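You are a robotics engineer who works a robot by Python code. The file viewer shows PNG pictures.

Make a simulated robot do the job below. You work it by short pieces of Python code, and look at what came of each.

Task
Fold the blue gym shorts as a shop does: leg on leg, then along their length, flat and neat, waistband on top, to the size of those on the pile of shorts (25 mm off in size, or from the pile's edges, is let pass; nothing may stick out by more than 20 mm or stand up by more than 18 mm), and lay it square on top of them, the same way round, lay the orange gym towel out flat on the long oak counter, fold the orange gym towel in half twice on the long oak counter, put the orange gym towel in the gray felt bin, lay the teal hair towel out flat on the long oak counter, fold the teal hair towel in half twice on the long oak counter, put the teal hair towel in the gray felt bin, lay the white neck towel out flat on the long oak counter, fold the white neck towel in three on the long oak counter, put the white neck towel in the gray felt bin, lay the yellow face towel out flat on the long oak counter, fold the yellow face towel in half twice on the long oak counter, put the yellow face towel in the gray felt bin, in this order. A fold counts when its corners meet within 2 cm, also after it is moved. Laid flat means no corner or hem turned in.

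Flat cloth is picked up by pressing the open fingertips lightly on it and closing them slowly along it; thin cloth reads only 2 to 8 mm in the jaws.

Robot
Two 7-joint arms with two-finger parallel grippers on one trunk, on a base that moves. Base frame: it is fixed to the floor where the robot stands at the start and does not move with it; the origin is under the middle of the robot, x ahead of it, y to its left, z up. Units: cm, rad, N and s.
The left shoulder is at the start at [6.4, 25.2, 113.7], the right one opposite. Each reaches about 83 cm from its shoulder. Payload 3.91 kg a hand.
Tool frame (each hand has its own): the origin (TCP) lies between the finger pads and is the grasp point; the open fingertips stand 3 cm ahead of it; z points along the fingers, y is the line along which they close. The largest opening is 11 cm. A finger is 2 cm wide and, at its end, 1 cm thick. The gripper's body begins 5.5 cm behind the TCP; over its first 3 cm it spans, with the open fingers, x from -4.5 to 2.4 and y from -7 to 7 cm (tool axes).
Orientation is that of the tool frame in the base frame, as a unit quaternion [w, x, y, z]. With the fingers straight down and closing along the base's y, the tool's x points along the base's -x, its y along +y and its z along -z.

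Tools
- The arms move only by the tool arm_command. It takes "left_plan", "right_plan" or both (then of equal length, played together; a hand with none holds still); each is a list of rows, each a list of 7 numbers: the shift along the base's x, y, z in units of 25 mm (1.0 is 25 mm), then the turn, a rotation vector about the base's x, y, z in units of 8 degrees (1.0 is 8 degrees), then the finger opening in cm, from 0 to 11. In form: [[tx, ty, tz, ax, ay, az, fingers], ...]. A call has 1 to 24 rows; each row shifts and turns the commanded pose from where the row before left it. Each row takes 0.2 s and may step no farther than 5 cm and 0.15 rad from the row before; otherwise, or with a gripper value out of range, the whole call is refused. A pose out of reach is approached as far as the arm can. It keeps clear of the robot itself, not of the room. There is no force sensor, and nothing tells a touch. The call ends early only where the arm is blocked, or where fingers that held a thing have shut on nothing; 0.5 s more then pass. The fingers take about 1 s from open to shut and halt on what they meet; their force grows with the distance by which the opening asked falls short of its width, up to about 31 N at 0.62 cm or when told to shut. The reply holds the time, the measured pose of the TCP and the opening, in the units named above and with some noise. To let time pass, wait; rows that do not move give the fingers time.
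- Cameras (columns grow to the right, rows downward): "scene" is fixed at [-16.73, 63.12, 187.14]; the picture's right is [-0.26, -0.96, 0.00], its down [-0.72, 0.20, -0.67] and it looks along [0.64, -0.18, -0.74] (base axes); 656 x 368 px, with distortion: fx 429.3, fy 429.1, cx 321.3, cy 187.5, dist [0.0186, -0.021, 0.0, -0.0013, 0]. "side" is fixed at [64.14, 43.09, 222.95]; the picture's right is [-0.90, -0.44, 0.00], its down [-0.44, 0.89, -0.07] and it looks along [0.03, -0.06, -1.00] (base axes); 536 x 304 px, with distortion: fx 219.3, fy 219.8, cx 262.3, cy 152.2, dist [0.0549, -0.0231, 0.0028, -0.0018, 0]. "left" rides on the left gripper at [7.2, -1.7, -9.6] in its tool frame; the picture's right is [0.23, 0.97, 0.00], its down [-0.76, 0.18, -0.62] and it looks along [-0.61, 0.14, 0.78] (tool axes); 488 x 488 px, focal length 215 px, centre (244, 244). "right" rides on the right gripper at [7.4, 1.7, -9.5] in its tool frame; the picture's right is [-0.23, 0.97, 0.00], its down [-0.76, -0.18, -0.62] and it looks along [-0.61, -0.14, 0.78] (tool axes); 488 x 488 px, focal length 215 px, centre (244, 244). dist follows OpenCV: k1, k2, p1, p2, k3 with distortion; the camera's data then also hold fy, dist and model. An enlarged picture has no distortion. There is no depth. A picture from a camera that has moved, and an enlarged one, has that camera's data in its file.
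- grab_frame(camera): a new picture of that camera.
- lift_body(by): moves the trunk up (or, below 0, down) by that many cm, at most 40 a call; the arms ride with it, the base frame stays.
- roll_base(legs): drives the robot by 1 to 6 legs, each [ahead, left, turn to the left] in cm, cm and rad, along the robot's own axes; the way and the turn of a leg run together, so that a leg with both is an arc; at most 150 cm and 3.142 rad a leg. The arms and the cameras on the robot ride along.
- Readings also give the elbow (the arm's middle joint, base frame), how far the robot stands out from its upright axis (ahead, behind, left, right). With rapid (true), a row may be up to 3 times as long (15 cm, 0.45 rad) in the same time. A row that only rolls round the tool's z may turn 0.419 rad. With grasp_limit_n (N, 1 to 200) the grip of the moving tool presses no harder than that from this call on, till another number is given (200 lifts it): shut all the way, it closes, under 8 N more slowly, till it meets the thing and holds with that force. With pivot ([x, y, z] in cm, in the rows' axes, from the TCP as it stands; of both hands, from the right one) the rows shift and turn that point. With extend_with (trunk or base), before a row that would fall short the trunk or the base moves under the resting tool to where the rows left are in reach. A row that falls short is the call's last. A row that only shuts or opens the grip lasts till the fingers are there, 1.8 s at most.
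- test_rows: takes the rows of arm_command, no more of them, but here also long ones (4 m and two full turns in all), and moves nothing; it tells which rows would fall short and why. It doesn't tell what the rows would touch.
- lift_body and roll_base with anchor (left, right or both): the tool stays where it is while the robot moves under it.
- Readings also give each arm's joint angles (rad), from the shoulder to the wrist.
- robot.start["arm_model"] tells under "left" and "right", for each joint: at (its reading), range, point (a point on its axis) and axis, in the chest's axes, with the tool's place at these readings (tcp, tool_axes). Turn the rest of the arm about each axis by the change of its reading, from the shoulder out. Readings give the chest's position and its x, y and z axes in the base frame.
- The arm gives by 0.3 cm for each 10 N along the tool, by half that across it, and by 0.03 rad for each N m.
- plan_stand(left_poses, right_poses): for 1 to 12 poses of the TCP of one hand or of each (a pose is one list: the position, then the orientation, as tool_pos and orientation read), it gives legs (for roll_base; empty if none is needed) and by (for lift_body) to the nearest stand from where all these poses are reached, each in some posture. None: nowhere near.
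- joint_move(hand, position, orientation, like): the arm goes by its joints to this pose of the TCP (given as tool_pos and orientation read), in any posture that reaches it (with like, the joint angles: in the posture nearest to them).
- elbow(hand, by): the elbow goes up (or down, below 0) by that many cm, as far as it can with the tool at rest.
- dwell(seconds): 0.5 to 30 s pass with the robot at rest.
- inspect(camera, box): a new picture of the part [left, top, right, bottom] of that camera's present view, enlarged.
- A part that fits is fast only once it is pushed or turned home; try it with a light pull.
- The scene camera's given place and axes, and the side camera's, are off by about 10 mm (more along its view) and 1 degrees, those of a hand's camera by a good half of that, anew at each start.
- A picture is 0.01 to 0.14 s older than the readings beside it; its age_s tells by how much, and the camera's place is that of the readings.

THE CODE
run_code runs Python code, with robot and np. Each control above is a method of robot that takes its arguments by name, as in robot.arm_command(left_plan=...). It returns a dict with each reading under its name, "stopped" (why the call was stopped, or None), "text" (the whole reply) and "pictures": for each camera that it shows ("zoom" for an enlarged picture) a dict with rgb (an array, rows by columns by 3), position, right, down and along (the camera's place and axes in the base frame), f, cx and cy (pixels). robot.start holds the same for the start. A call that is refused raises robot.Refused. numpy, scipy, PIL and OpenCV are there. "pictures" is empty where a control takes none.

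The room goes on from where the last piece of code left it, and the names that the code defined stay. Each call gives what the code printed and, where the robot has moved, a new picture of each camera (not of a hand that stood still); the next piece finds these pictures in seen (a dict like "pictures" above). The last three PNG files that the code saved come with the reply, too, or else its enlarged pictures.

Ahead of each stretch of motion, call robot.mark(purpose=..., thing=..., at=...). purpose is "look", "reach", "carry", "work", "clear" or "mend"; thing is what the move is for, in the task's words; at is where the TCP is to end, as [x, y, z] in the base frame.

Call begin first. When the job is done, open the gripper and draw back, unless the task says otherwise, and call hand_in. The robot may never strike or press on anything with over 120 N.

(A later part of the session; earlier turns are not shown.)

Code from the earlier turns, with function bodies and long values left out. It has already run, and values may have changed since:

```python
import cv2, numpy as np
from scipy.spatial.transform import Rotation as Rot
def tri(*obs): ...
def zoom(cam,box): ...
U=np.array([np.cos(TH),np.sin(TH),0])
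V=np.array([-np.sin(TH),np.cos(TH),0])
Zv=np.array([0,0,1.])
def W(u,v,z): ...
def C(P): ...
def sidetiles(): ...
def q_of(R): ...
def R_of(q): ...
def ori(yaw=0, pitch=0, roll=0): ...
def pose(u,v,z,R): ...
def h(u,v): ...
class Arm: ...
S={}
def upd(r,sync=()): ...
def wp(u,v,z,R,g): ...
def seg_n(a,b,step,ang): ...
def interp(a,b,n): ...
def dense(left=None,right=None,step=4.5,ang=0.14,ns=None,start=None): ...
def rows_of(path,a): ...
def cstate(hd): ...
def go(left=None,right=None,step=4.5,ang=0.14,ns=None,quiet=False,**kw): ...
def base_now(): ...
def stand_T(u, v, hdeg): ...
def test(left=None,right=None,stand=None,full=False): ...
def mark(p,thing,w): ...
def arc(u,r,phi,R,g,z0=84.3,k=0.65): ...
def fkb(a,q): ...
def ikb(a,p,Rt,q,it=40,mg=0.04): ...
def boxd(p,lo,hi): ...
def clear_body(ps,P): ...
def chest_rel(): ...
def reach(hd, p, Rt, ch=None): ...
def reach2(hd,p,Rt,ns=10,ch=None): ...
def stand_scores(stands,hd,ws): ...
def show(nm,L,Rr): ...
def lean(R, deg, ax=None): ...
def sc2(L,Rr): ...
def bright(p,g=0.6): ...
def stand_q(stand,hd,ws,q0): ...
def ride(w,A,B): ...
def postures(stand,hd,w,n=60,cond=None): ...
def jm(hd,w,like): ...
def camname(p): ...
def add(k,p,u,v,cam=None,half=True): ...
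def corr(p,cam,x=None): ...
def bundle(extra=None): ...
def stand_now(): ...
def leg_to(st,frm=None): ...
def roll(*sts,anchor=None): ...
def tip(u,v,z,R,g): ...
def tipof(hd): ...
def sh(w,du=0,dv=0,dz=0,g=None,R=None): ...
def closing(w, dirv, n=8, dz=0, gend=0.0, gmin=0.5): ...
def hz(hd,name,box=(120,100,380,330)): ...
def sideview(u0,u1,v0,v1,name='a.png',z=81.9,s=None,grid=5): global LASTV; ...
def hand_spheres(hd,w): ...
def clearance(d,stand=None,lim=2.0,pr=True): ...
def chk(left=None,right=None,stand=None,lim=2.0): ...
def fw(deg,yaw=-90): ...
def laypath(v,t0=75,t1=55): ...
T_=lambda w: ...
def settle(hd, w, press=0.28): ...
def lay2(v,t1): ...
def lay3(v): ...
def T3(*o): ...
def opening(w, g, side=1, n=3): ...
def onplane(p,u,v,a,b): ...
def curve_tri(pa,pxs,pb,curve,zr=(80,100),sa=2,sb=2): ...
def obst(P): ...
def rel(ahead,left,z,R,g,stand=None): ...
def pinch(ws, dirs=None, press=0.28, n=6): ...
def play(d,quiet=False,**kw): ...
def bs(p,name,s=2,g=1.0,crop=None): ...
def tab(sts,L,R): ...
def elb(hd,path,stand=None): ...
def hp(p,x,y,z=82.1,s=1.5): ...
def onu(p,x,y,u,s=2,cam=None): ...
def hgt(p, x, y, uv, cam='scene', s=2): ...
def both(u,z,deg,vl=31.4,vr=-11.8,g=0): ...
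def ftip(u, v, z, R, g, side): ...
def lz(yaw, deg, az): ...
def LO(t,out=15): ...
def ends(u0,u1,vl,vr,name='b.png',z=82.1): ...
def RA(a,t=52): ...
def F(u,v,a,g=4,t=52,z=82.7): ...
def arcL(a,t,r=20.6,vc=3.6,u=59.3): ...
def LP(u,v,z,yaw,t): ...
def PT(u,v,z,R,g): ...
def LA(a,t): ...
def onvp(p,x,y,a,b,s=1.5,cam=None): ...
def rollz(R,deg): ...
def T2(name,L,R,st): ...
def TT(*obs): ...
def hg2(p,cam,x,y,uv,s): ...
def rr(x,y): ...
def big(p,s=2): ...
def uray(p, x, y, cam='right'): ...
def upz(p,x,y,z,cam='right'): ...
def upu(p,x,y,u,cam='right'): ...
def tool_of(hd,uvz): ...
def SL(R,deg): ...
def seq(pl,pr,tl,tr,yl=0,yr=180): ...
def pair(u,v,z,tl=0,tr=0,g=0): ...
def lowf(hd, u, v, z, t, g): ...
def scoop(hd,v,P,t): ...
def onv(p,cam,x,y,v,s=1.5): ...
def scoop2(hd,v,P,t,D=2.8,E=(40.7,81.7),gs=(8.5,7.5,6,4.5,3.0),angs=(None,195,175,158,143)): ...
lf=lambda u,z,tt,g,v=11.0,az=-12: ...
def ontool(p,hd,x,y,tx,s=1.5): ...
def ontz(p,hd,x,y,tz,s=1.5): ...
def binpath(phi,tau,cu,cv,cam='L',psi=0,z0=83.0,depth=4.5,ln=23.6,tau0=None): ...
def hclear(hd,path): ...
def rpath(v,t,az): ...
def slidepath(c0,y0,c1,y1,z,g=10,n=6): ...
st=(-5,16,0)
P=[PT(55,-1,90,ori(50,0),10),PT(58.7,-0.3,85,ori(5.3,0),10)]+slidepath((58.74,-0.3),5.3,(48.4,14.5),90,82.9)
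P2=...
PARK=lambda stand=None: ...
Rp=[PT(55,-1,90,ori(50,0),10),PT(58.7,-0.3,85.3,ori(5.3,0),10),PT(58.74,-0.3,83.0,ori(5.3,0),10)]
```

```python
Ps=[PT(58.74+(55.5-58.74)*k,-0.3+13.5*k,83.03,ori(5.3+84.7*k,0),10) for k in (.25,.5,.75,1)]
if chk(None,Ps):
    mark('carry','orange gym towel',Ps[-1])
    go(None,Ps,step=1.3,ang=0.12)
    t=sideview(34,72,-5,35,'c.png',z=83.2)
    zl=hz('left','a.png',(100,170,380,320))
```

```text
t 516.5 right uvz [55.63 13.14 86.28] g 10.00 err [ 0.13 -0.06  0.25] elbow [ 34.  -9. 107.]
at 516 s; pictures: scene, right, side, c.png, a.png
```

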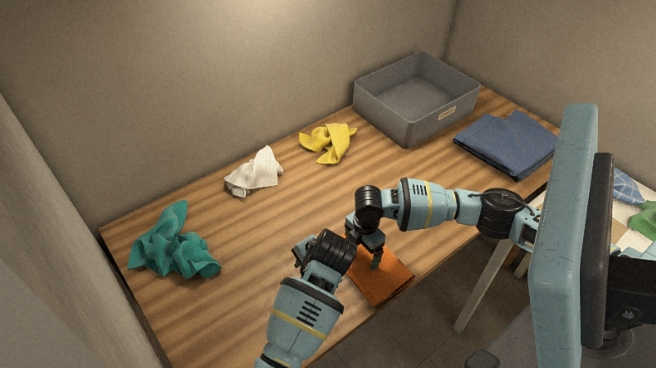

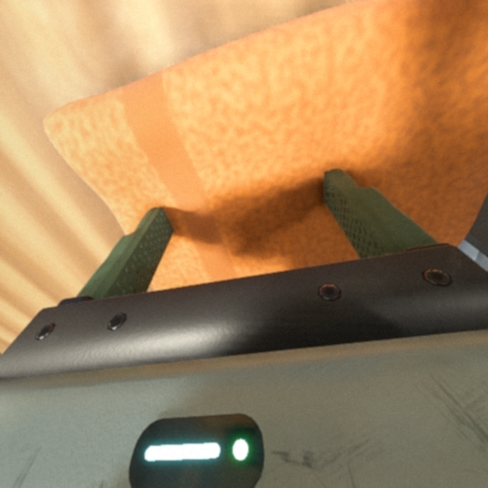

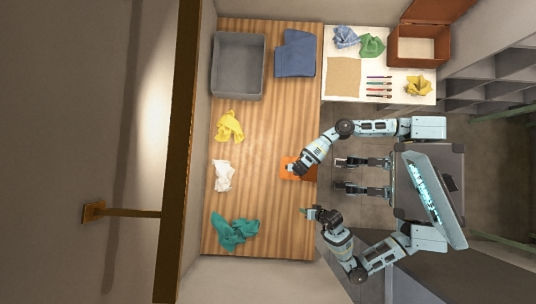

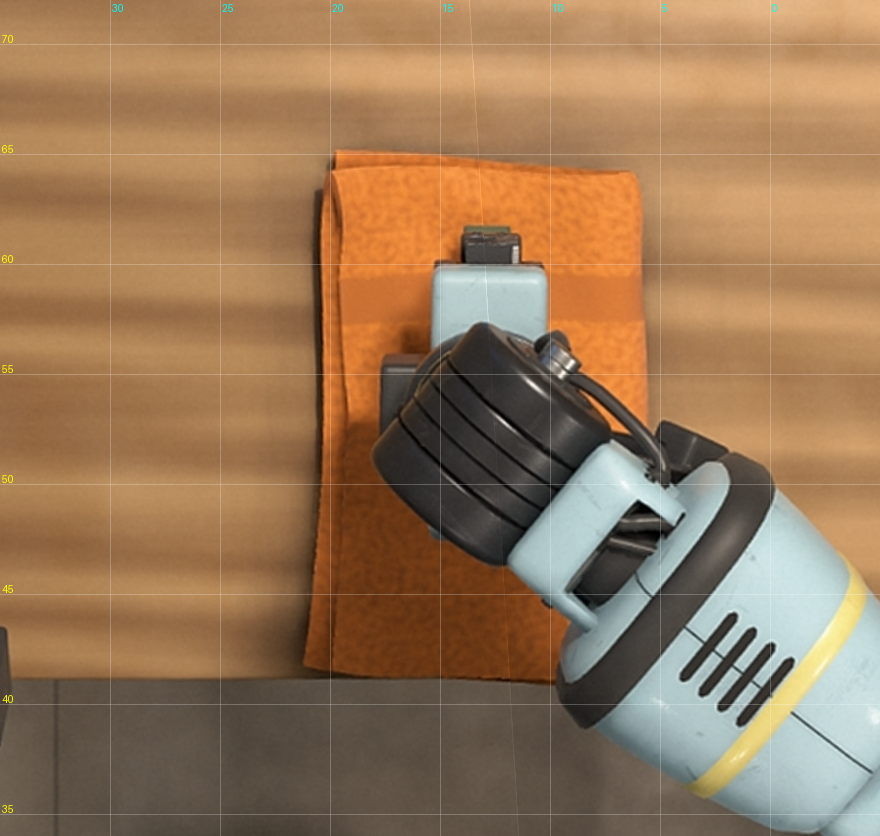

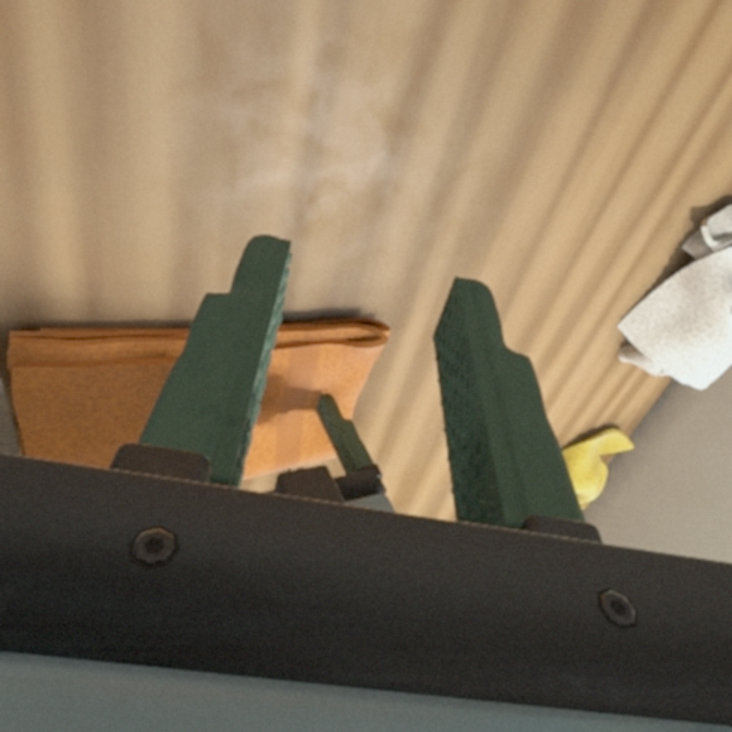

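```python
Ps=[PT(52,13.7,83.05,ori(92,0),10),PT(48.3,14.2,83.05,ori(92.5,0),10)]
P2=[PT(48.3,14.0,86.5,ori(92,0),9),PT(38,6,88,RA(12,35),5),PT(32,11.5,79.5,RA(12,80),5),PT(32.5,14.8,75.5,RA(12,122),5)]
if chk(None,Ps+P2):
    mark('carry','orange gym towel',Ps[-1])
    go(None,Ps+P2[:1],step=[1.2,1.2,2])
    t=sideview(30,68,-5,35,'c.png',z=83.2)
    p2=zoom('scene',(340,240,440,330)); bs(p2,'a.png',2,1.4)
```

```text
t 518.8 right uvz [48.36 14.06 89.55] g 8.86 err [0.06 0.06 0.05] elbow [ 34. -13. 107.]
at 519 s; pictures: scene, right, side, c.png, a.png
```

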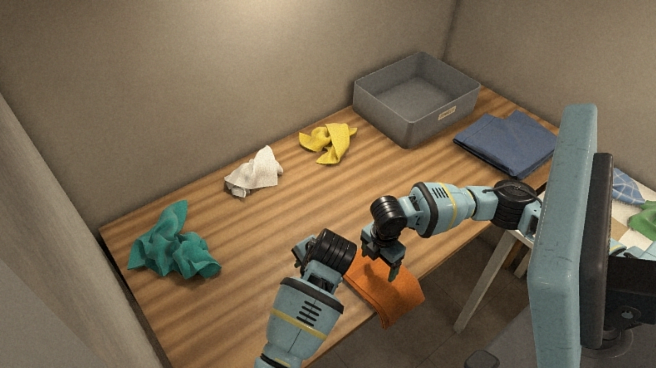

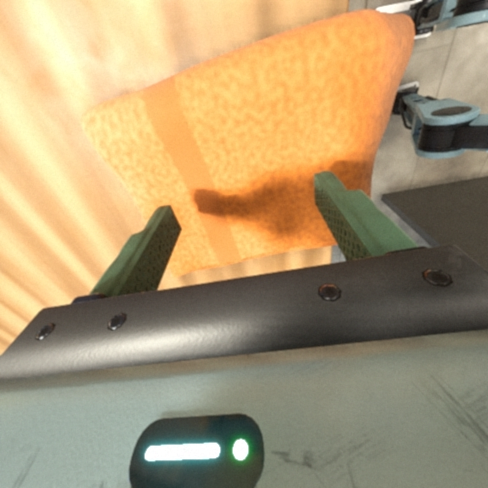

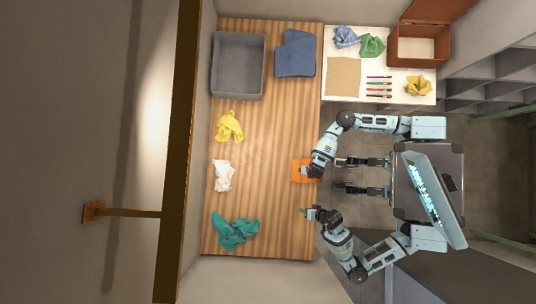

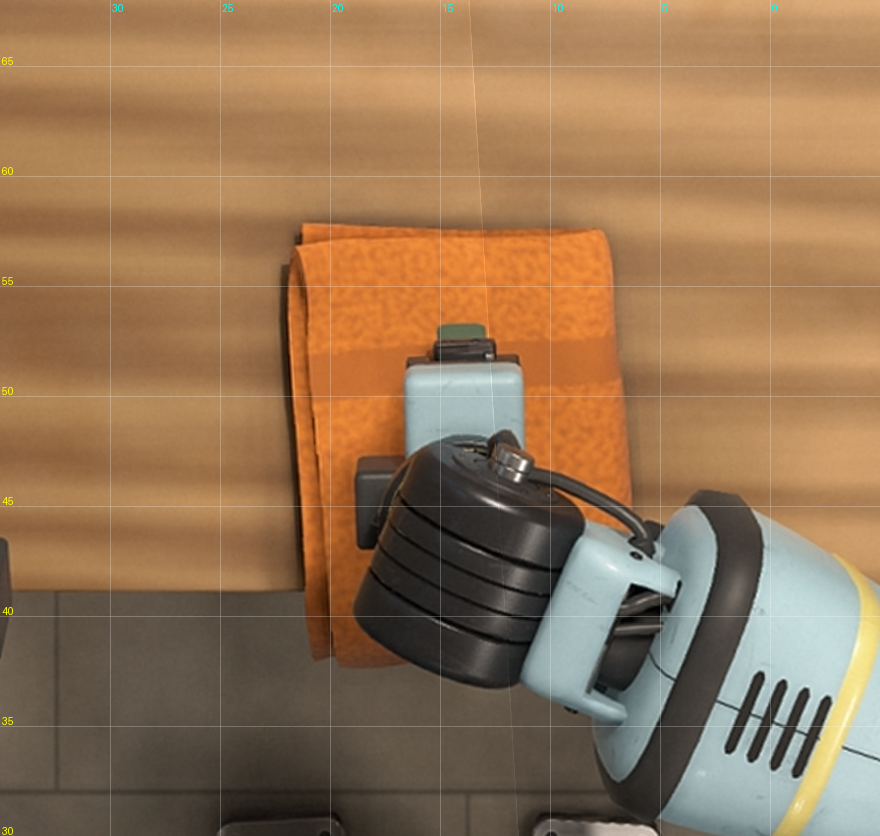

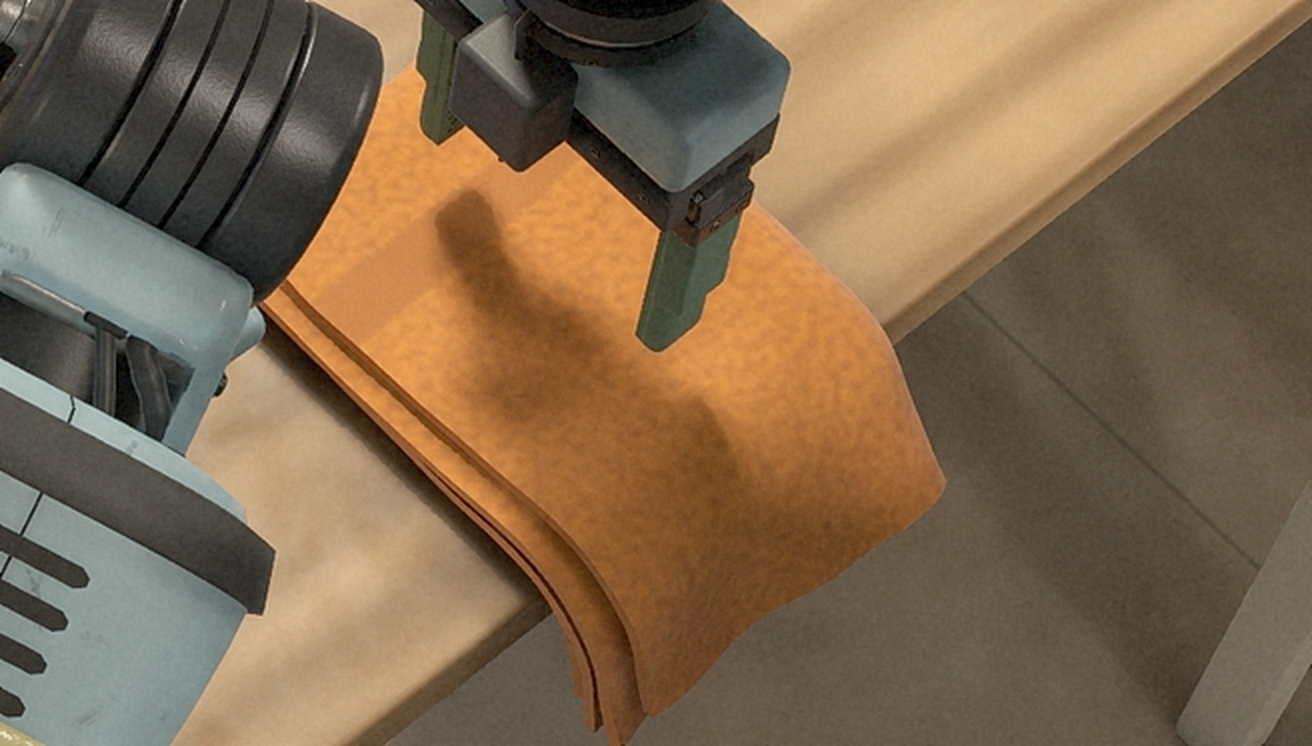

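```python
for P2 in ([PT(38,8,88.5,RA(12,25),5),PT(33,9,84,RA(12,52),4),PT(31,12,78.5,RA(12,90),4.5),PT(33,14.3,74,RA(12,130),5)],
           [PT(38,8,88.5,RA(12,25),5),PT(33.5,9,83.5,RA(16,55),4),PT(32,12,78,RA(16,92),4.5),PT(33.3,14.3,74,RA(12,130),5)]):
    ok=chk(None,P2); print(ok,elb('right',P2))
    if ok: break
```

```text
True [[30.0, -25.0, 108.0], [25.0, -24.0, 95.0], [16.0, -22.0, 86.0], [11.0, -11.0, 81.0]]
at 519 s; pictures: scene, side
```

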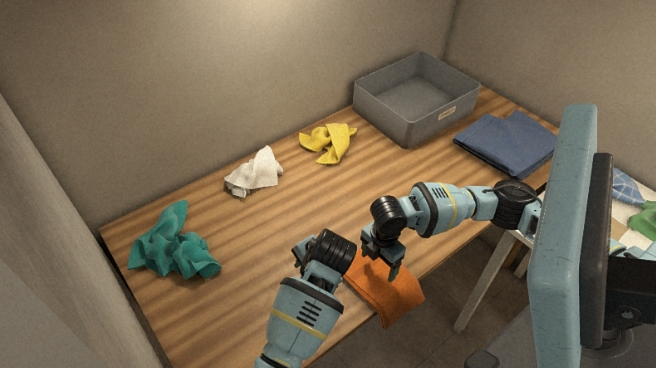

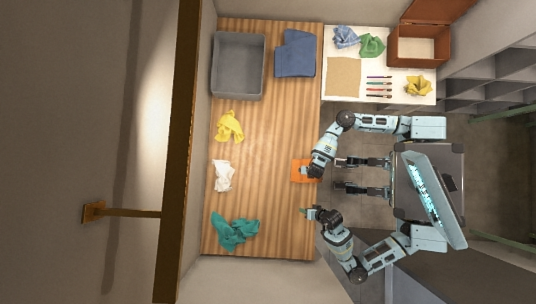

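```python
mark('reach','orange gym towel',P2[-1])
go(None,P2,step=3.5)
zr=hz('right','b.png',(110,50,390,300))
t=sideview(30,68,-5,35,'c.png',z=83.2)
p2=zoom('scene',(350,265,450,350)); bs(p2,'a.png',2,1.4)
```

```text
t 523.3 right uvz [30.81 13.84 72.13] g 5.05 err [0.06 0.02 0.06] elbow [ 14. -10.  83.]
at 523 s; pictures: scene, right, side, b.png, c.png, a.png
```

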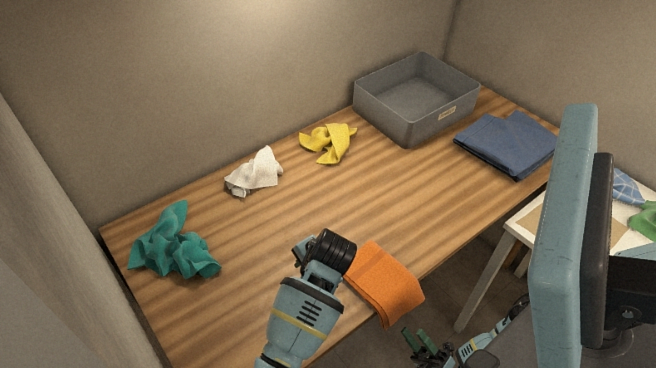

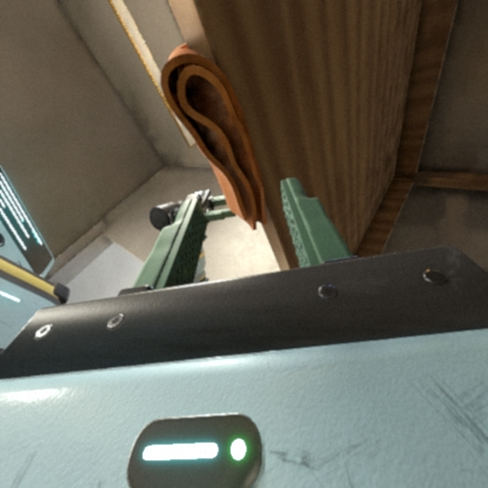

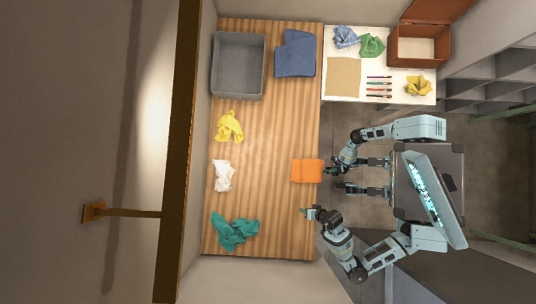

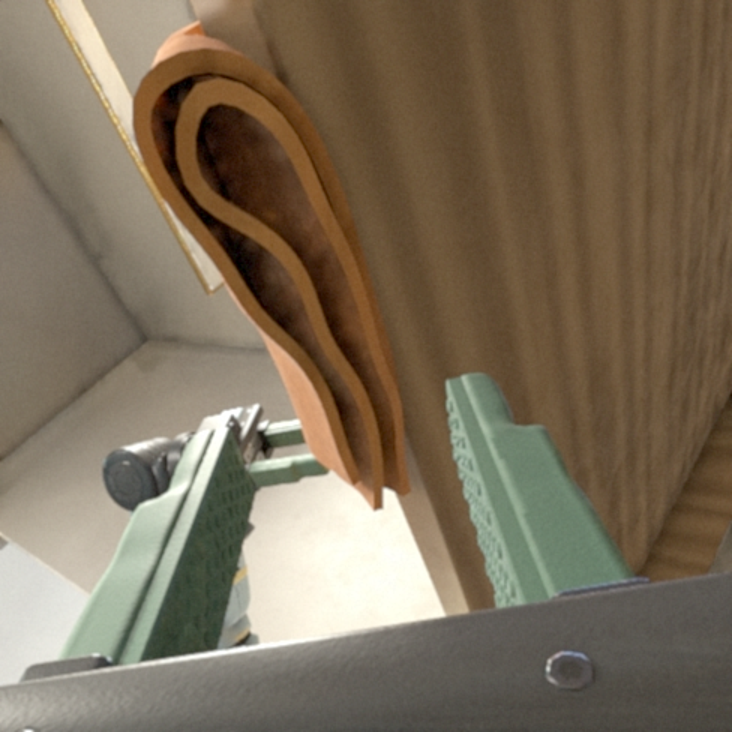

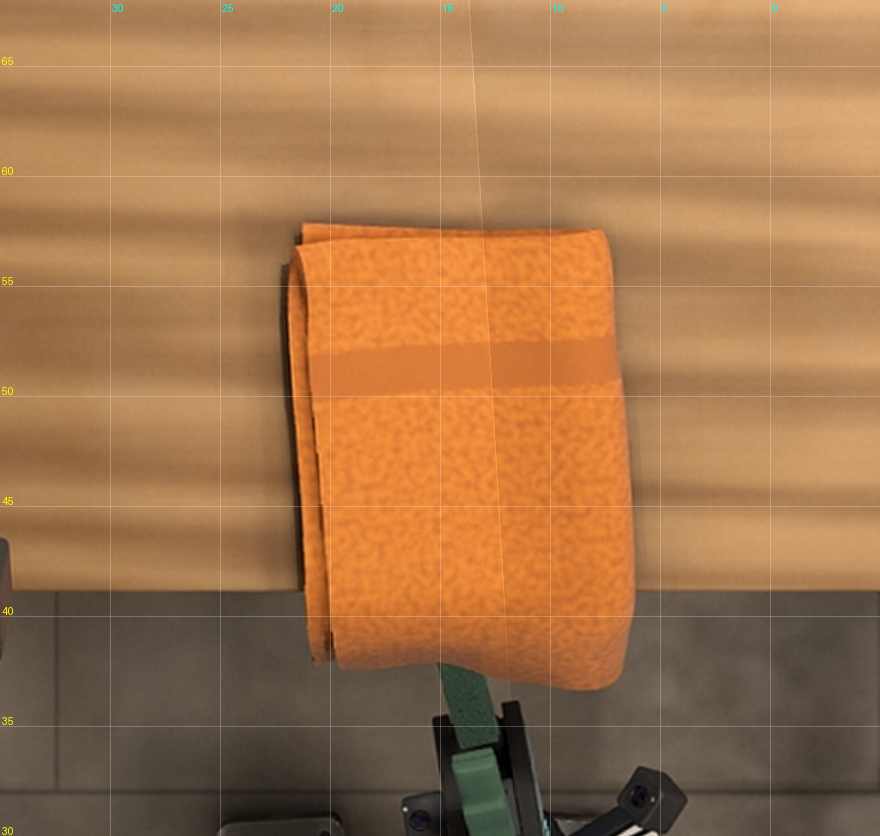

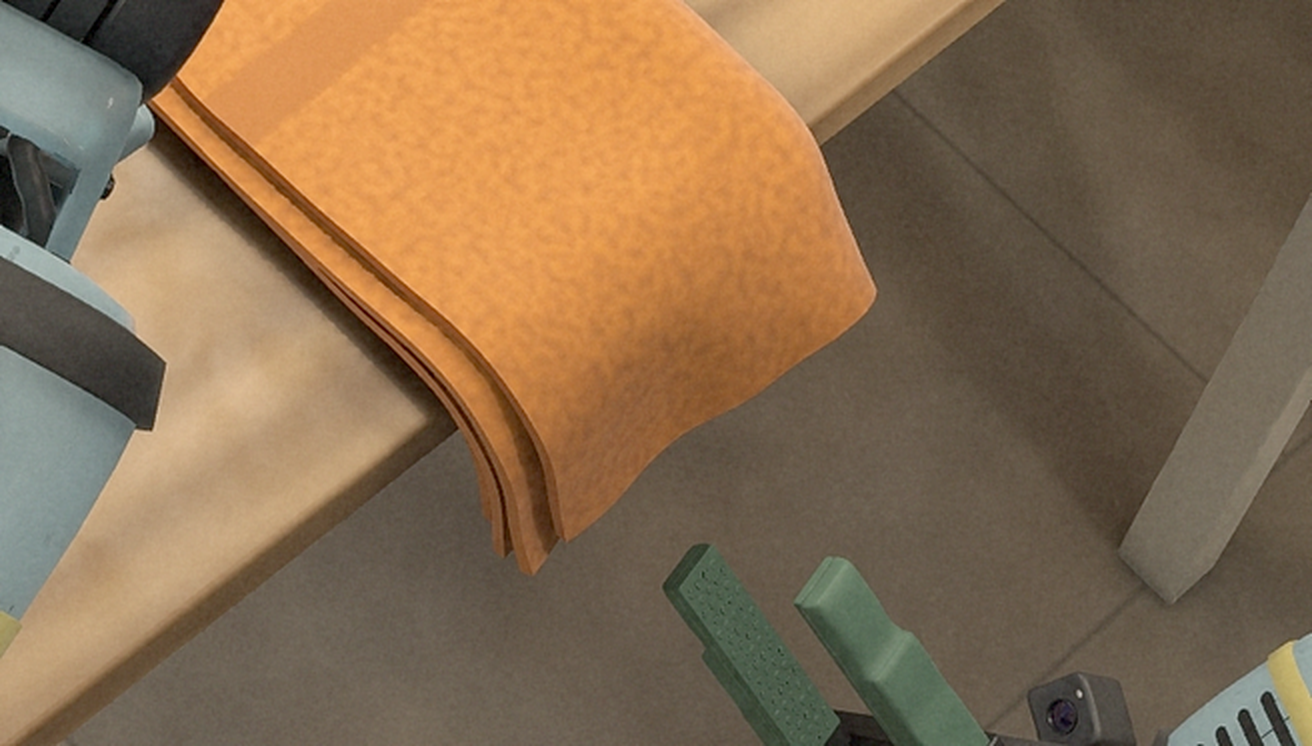

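```python
for nm,a,b in[('L4',(358,483),(565,542)),('L3',(377,508),(531,573)),('L2',(404,493),(503,556)),('fold',(150,70),(872,298))]:
    print(nm,TT((zr,'right',*a,1.5),(p2,'scene',*b,2)))
for v in(13,14,15):
    print(v,'L4',onv(zr,'right',265,330,v),'L4b',onv(zr,'right',300,360,v),'L1',onv(zr,'right',385,350,v),'scene L4',onv(p2,'scene',670,442,v,2))
print('tip',ontz(zr,'right',447,380,3))
```

```text
L4 (array([36.2, 19.6, 78.4]), 0.03)
L3 (array([36.2, 20.9, 78. ]), 0.03)
L2 (array([37.2, 21. , 77.4]), 0.03)
fold (array([36. ,  6.6, 78.4]), 0.09)
13 L4 [36.  13.  78.9] L4b [34.8 13.  76.3] L1 [35.4 13.  73.9] scene L4 [37.5 13.  74.1]
14 L4 [37.4 14.  81. ] L4b [36. 14. 78.] L1 [36.7 14.  75.2] scene L4 [37.  14.  76.3]
15 L4 [38.8 15.  83. ] L4b [37.2 15.  79.7] L1 [38.  15.  76.5] scene L4 [36.4 15.  78.5]
tip [1.28 2.66 3.  ]
at 523 s; pictures: none, as the robot has not moved
```

```python
for az,t in[(4,150),(8,150),(8,145),(12,145)]:
    Pg=[PT(36.0,14.3,75.8,RA(az,t),3.8),PT(38.0,14.3,80.0,RA(az,t),3.6)]
    Pl=[PT(37.0,14.3,82.5,RA(10,110),0),PT(38.5,14.3,87,RA(10,65),0),PT(44,14.5,95,RA(6,30),0),PT(52,15,102,RA(0,10),0),PT(56,15,108,RA(0,0),0)]
    print(az,t,test(None,Pg+Pl)[:250],elb('right',Pg+Pl),clearance(dense(None,Pg+Pl,step=2.5),None,4,pr=False))
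```

```text
4 150 right hand would fall short: row 1 (row 1: joint 6 at its end (1 is at the shoulder); short by 1.0 cm and 0.087 rad; another posture of the arm reaches the last pose; wit [[13.0, 2.0, 85.0], [13.0, -3.0, 83.0], [4.0, -17.0, 81.0], [2.0, -10.0, 80.0], [18.0, 4.0, 88.0], [34.0, -12.0, 118.0], [33.0, -4.0, 124.0]] {}
8 150 right hand would fall short: row 1 (row 1: joint 6 at its end (1 is at the shoulder); short by 0.9 cm and 0.087 rad; another posture of the arm reaches the last pose; wit [[13.0, 1.0, 84.0], [13.0, -4.0, 83.0], [4.0, -17.0, 81.0], [3.0, -10.0, 80.0], [18.0, 4.0, 88.0], [34.0, -12.0, 118.0], [33.0, -4.0, 124.0]] {}
8 145 every row is in reach [[12.0, -2.0, 83.0], [12.0, -7.0, 82.0], [4.0, -17.0, 81.0], [4.0, -11.0, 80.0], [18.0, 4.0, 88.0], [34.0, -12.0, 118.0], [33.0, -4.0, 124.0]] {}
12 145 every row is in reach [[12.0, -3.0, 82.0], [13.0, -8.0, 82.0], [5.0, -17.0, 81.0], [4.0, -11.0, 80.0], [18.0, 4.0, 88.0], [34.0, -12.0, 118.0], [33.0, -4.0, 124.0]] {}
at 523 s; pictures: scene, side
```

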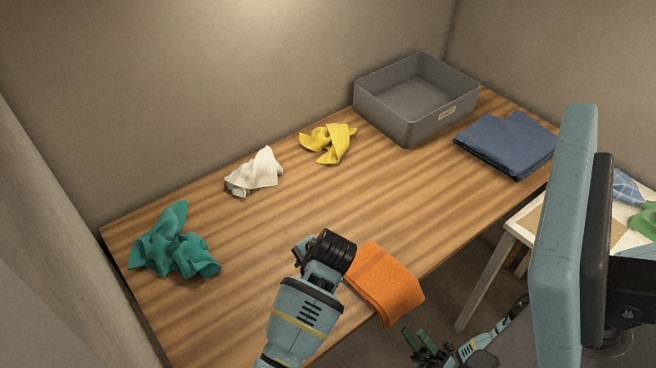

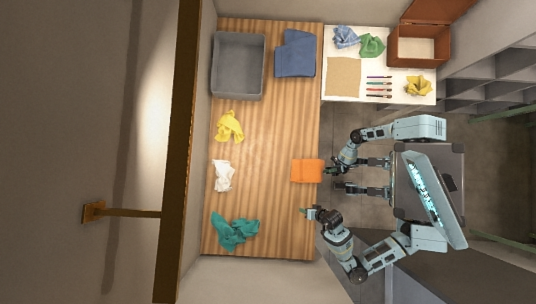

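```python
print(onu(zr,258,20,40.7,1.5,'right'),onu(zr,275,70,40.7,1.5,'right'),onu(zr,193,5,40.7,1.5,'right'),onu(zr,470,610,40.7,1.5,'right'),onu(zr,445,612,40.7,1.5,'right'))
Pg=[PT(36.3,14.3,75.3,RA(8,143),4.2),PT(37.2,14.3,77.8,RA(8,147),4.0)]
if chk(None,Pg):
    go(None,Pg,step=1.5)
    zr2=hz('right','b.png',(110,50,390,300))
```

```text
[40.7  7.  79.4] [40.7  8.1 79.5] [40.7  6.2 81.6] [40.7 35.8 79.8] [40.7 37.4 82.1]
t 524.8 right uvz [35.68 14.09 75.37] g 4.15 err [0.1  0.02 0.09] elbow [15. -4. 84.]
at 525 s; pictures: scene, right, side, b.png
```

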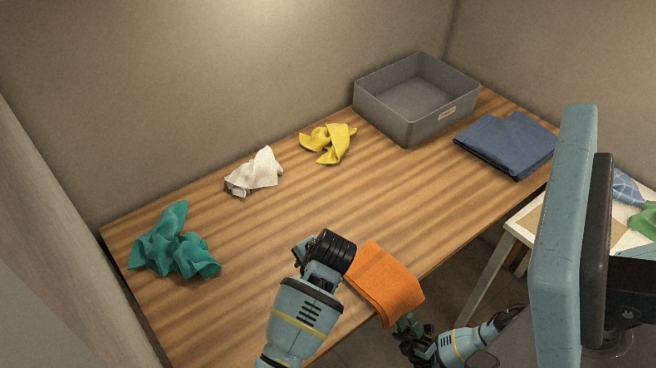

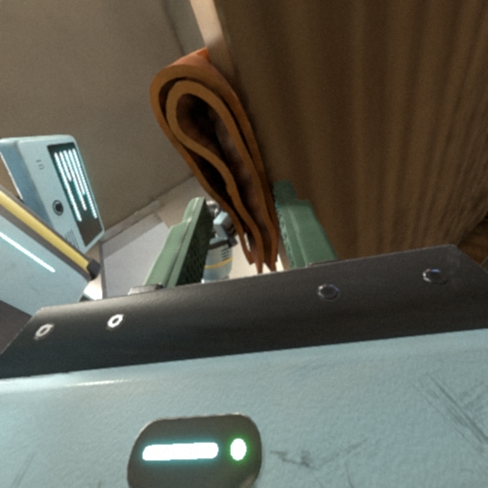

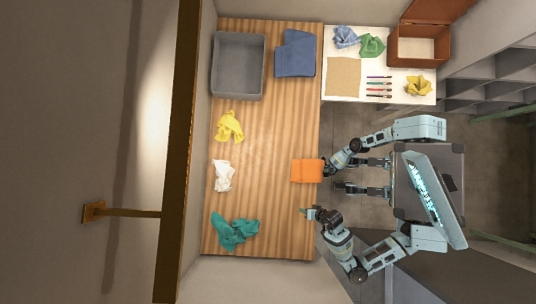

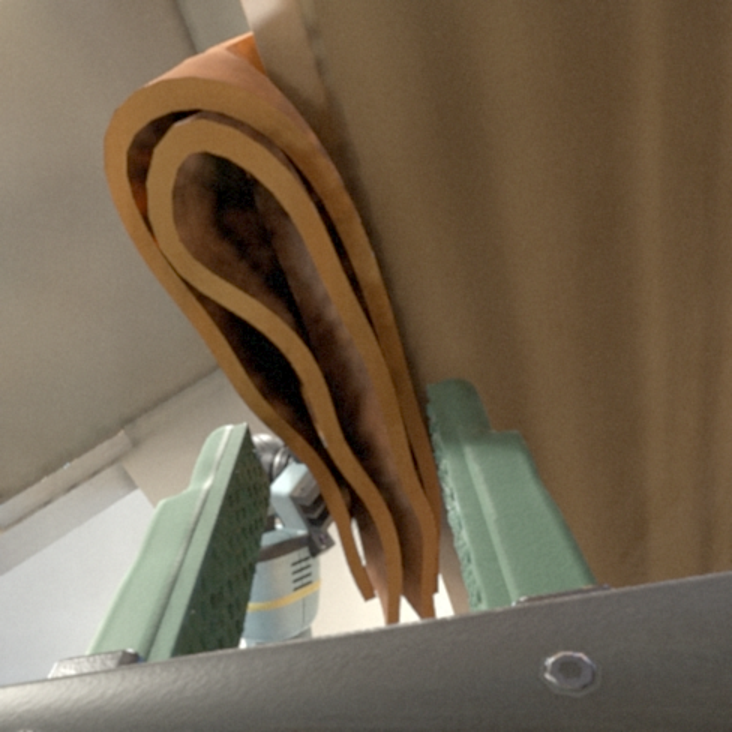

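```python
Rg=RA(8,148)
Pg=[PT(37.9,14.3,78.3,Rg,4.8),PT(38.85,14.4,79.8,Rg,4.8),PT(38.45,14.4,80.1,Rg,2.6),PT(38.2,14.4,80.25,Rg,0)]
print(test(None,Pg)); 
go(None,Pg[:2],step=1)
zr2=hz('right','a.png',(110,50,390,300))
```

```text
every row is in reach
t 525.8 right uvz [37.28 14.24 77.31] g 4.75 err [0.   0.06 0.05] elbow [16. -5. 84.]
at 526 s; pictures: scene, right, side, a.png
```

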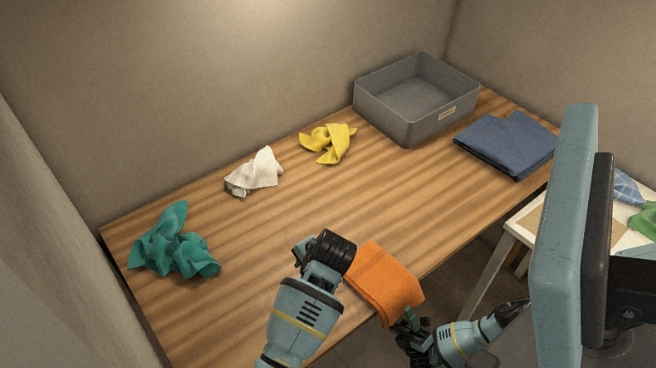

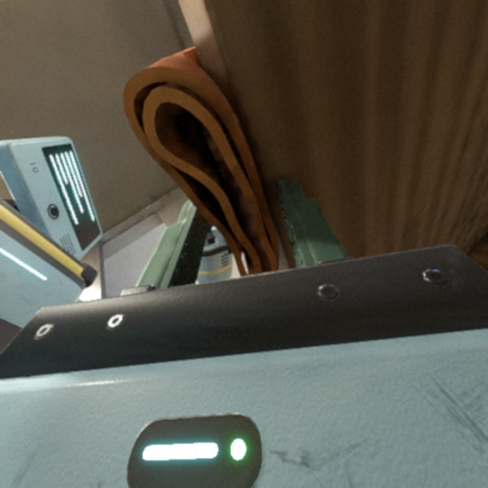

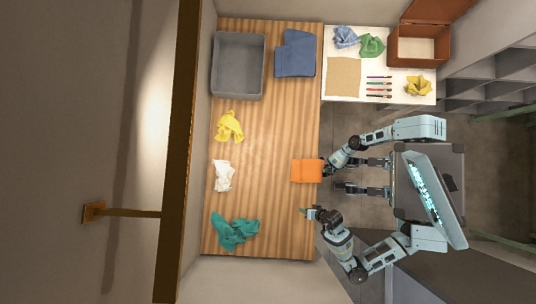

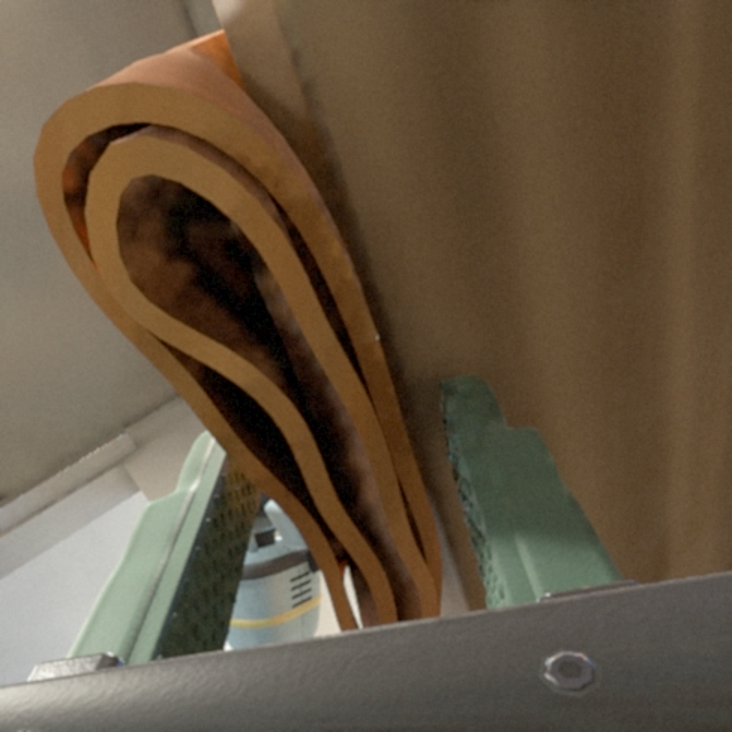

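```python
go(None,Pg[2:],ns=[3,2])
zr2=hz('right','a.png',(110,50,390,300))
print(S['right_gripper_width'])
p2=zoom('scene',(350,265,450,350)); bs(p2,'b.png',2,1.4)
```

```text
t 527.8 right uvz [36.66 14.26 77.75] g 0.97 err [0.03 0.08 0.04] elbow [16. -6. 84.]
0.97
at 528 s; pictures: scene, right, side, a.png, b.png
```

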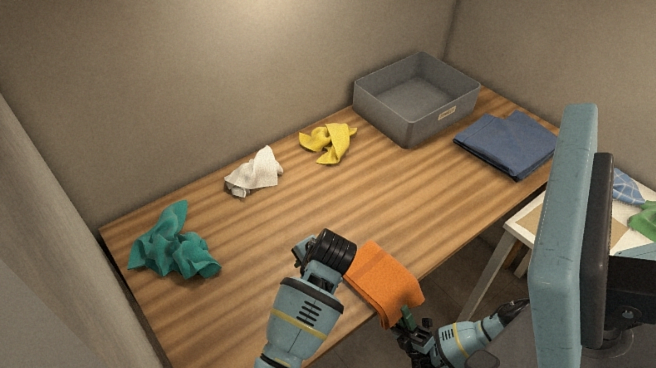

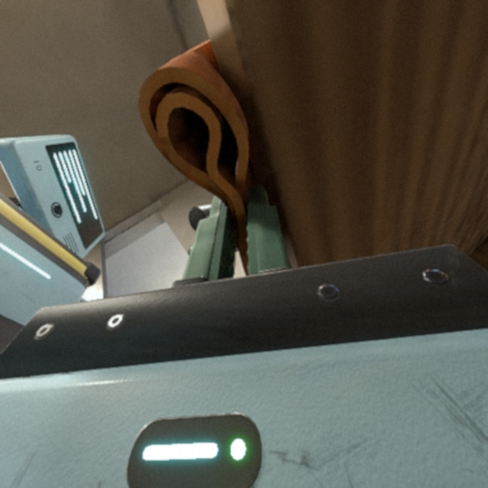

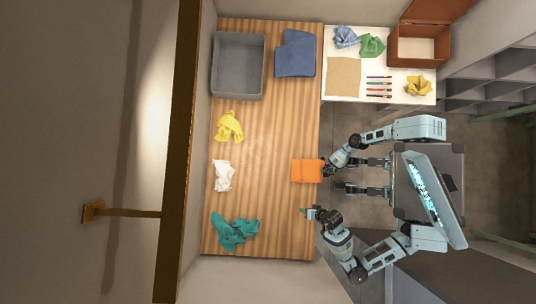

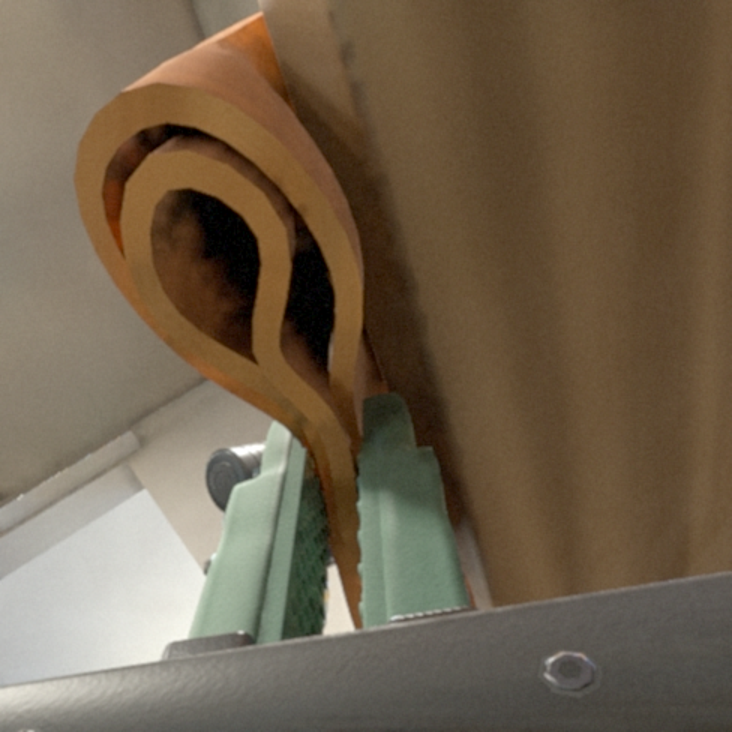

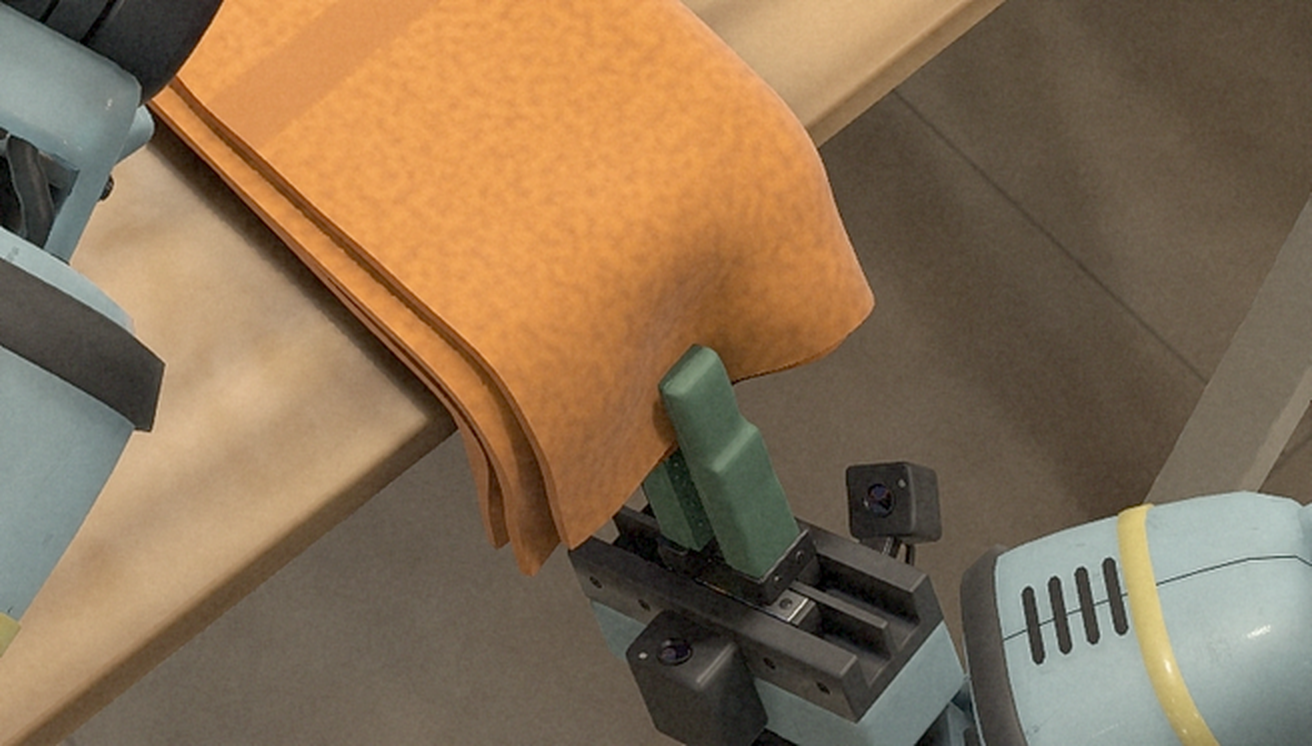

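```python
Pl=[PT(37.0,14.3,83,RA(12,108),0),PT(38.5,14.3,88,RA(12,65),0),PT(42.5,14.3,95,RA(8,35),0),PT(48,14.3,101.5,RA(4,14),0),PT(52,14.3,107,RA(0,3),0)]
if chk(None,Pl):
    mark('carry','orange gym towel',Pl[-1])
    go(None,Pl,step=2.5)
    zr2=hz('right','a.png',(60,30,430,300))
    p2=zoom('scene',(320,150,450,290)); bs(p2,'b.png',2,1.4)
    zl=hz('left','c.png',(100,150,380,320))
```

```text
t 533.5 right uvz [ 51.92  14.39 110.12] g 0.96 err [0.08 0.09 0.12] elbow [ 35.  -8. 116.]
at 535 s; pictures: scene, right, side, a.png, b.png, c.png
```

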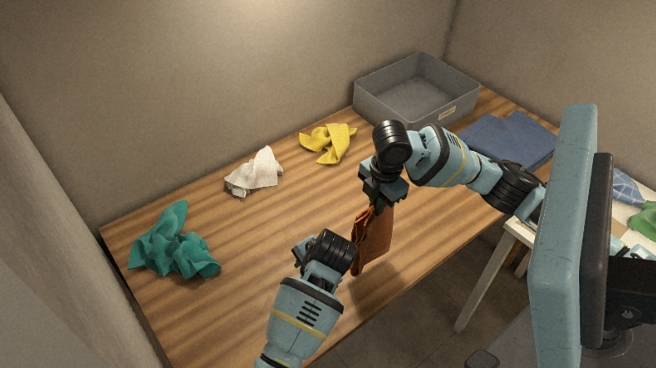

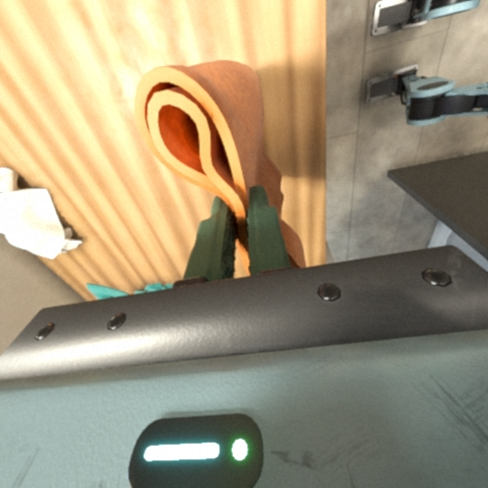

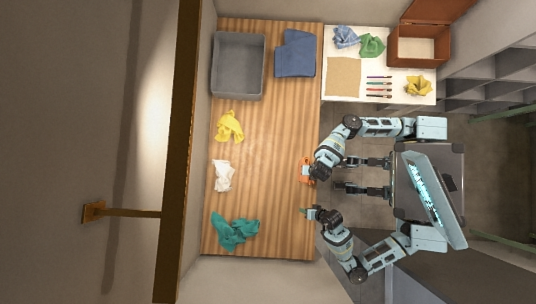

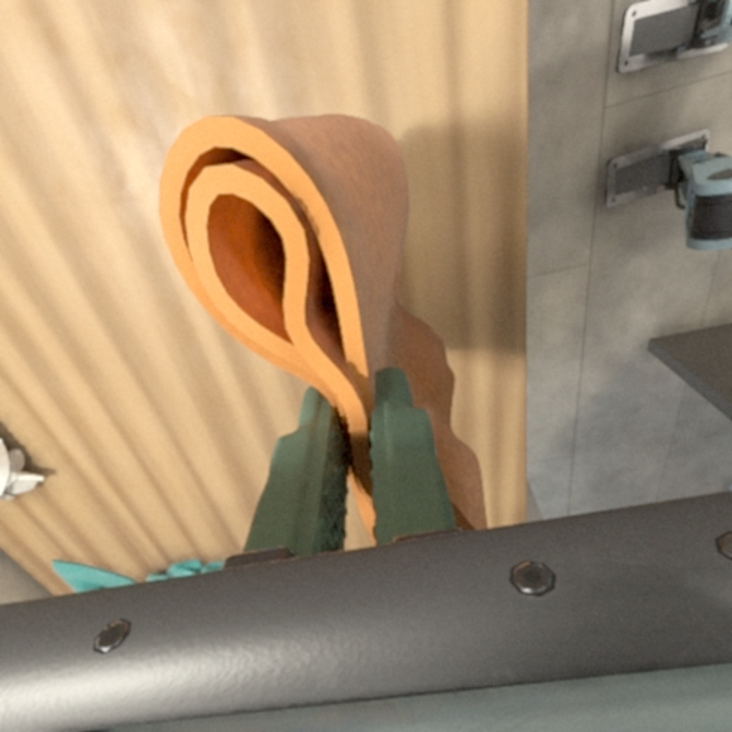

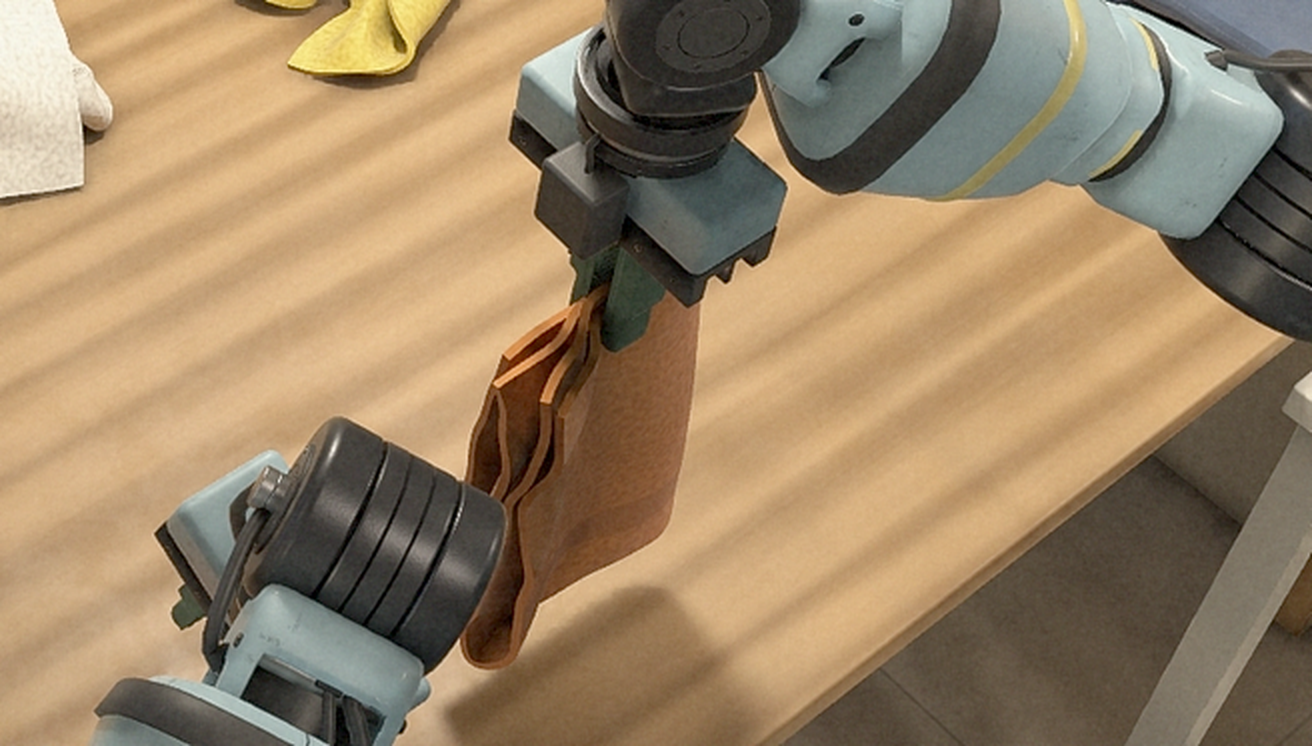

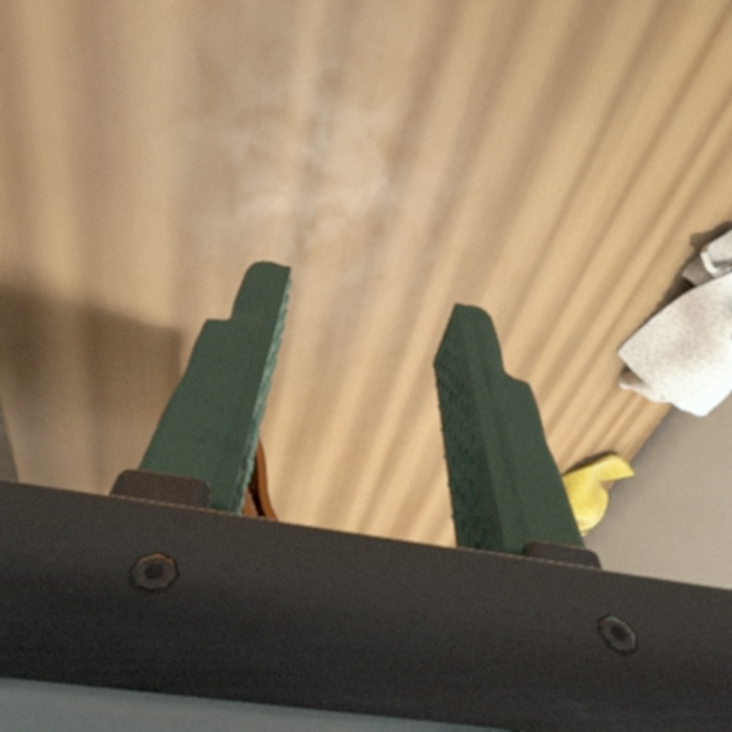

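```python
t=sideview(72,115,-72,-24,'a.png',z=82.3)
st=(22,-3,17)
def binpath(phi,tau,cu,cv,psi=0,z0=83.2,depth=2.7,ln=23.6,tau0=42,cam='L'):
    d=np.array([np.cos(np.radians(phi)),np.sin(np.radians(phi))]); c=np.array([cu,cv]); far=c+d*ln/2; h=ln-depth
    def RR(t):
        R=lz((-90 if cam=='L' else 90)+phi,t,phi)
        n=np.cross(Zv,d[0]*U+d[1]*V); ax=np.cross(R[:,2],n); return Rot.from_rotvec(ax/np.linalg.norm(ax)*np.radians(psi)).as_matrix()@R
    pt=lambda s,z,t,g=0: PT(*(far-d*s),z,RR(t),g)
    return dict(hang=[pt(12,118,tau0-10),pt(5,111,tau0),pt(2.5,z0+h+1.0,tau0)],lay=[pt(5,z0+h-3,tau0),pt(h/2+1,z0+h/2,(tau+tau0)/2),pt(h-3,z0+3.7,tau),pt(h,z0+0.9,tau)],rel=[pt(h+.2,z0+1.4,tau-4,3.2),pt(h+1.2,z0+4.5,tau-10,3.2),pt(h+1,z0+12,tau-10,3.2)],pt=pt,h=h)
for phi,cu,cv in[(-90,92,-51),(-80,92.5,-50.5),(-70,93.5,-50.3)]:
  for psi in (0,6):
    B=binpath(phi,22,cu,cv,psi); P=[PT(80,-5,114,lz(135,18,-10),0)]+B['hang']+B['lay']+B['rel']
    print(phi,psi,test(None,P,stand=st)[:200],hclear('right',P),elb('right',P,st)[3::3])
```

```text
-90 0 right hand would fall short: row 2, 3, 4 (row 2: joint 7 at its end (1 is at the shoulder); short by 3.5 cm and 0.087 rad; another posture of the arm reaches the last pos (0.4, 'body', 7) [[61.0, -45.0, 121.0], [63.0, -44.0, 114.0], [63.0, -45.0, 114.0]]
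-90 6 right hand would fall short: row 2, 3 (row 2: joint 7 at its end (1 is at the shoulder); short by 2.0 cm and 0.052 rad; another posture of the arm reaches the last pose;  (0.4, 'body', 7) [[59.0, -48.0, 121.0], [61.0, -46.0, 114.0], [61.0, -47.0, 114.0]]
-80 0 right hand would fall short: row 2, 3, 4 (row 2: joint 7 at its end (1 is at the shoulder); short by 5.0 cm and 0.14 rad; another posture of the arm reaches the last pose (0.0, 'body', 7) [[61.0, -46.0, 122.0], [62.0, -46.0, 114.0], [61.0, -46.0, 114.0]]
-80 6 right hand would fall short: row 2, 3, 4 (row 2: joint 7 at its end (1 is at the shoulder); short by 4.0 cm and 0.105 rad; another posture of the arm reaches the last pos (0.3, 'body', 7) [[58.0, -48.0, 121.0], [60.0, -48.0, 114.0], [60.0, -48.0, 114.0]]
-70 0 right hand would fall short: row 2, 3, 4, 5, 6 (row 2: joint 7 at its end (1 is at the shoulder); short by 7.2 cm and 0.192 rad; another posture of the arm reaches the la (0.5, 'body', 7) [[61.0, -45.0, 122.0], [61.0, -47.0, 115.0], [60.0, -48.0, 115.0]]
-70 6 right hand would fall short: row 2, 3, 4, 5 (row 2: joint 7 at its end (1 is at the shoulder); short by 6.6 cm and 0.175 rad; another posture of the arm reaches the last  (0.9, 'body', 7) [[59.0, -48.0, 122.0], [59.0, -49.0, 115.0], [58.0, -49.0, 115.0]]
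at 538 s; pictures: scene, side, a.png
```

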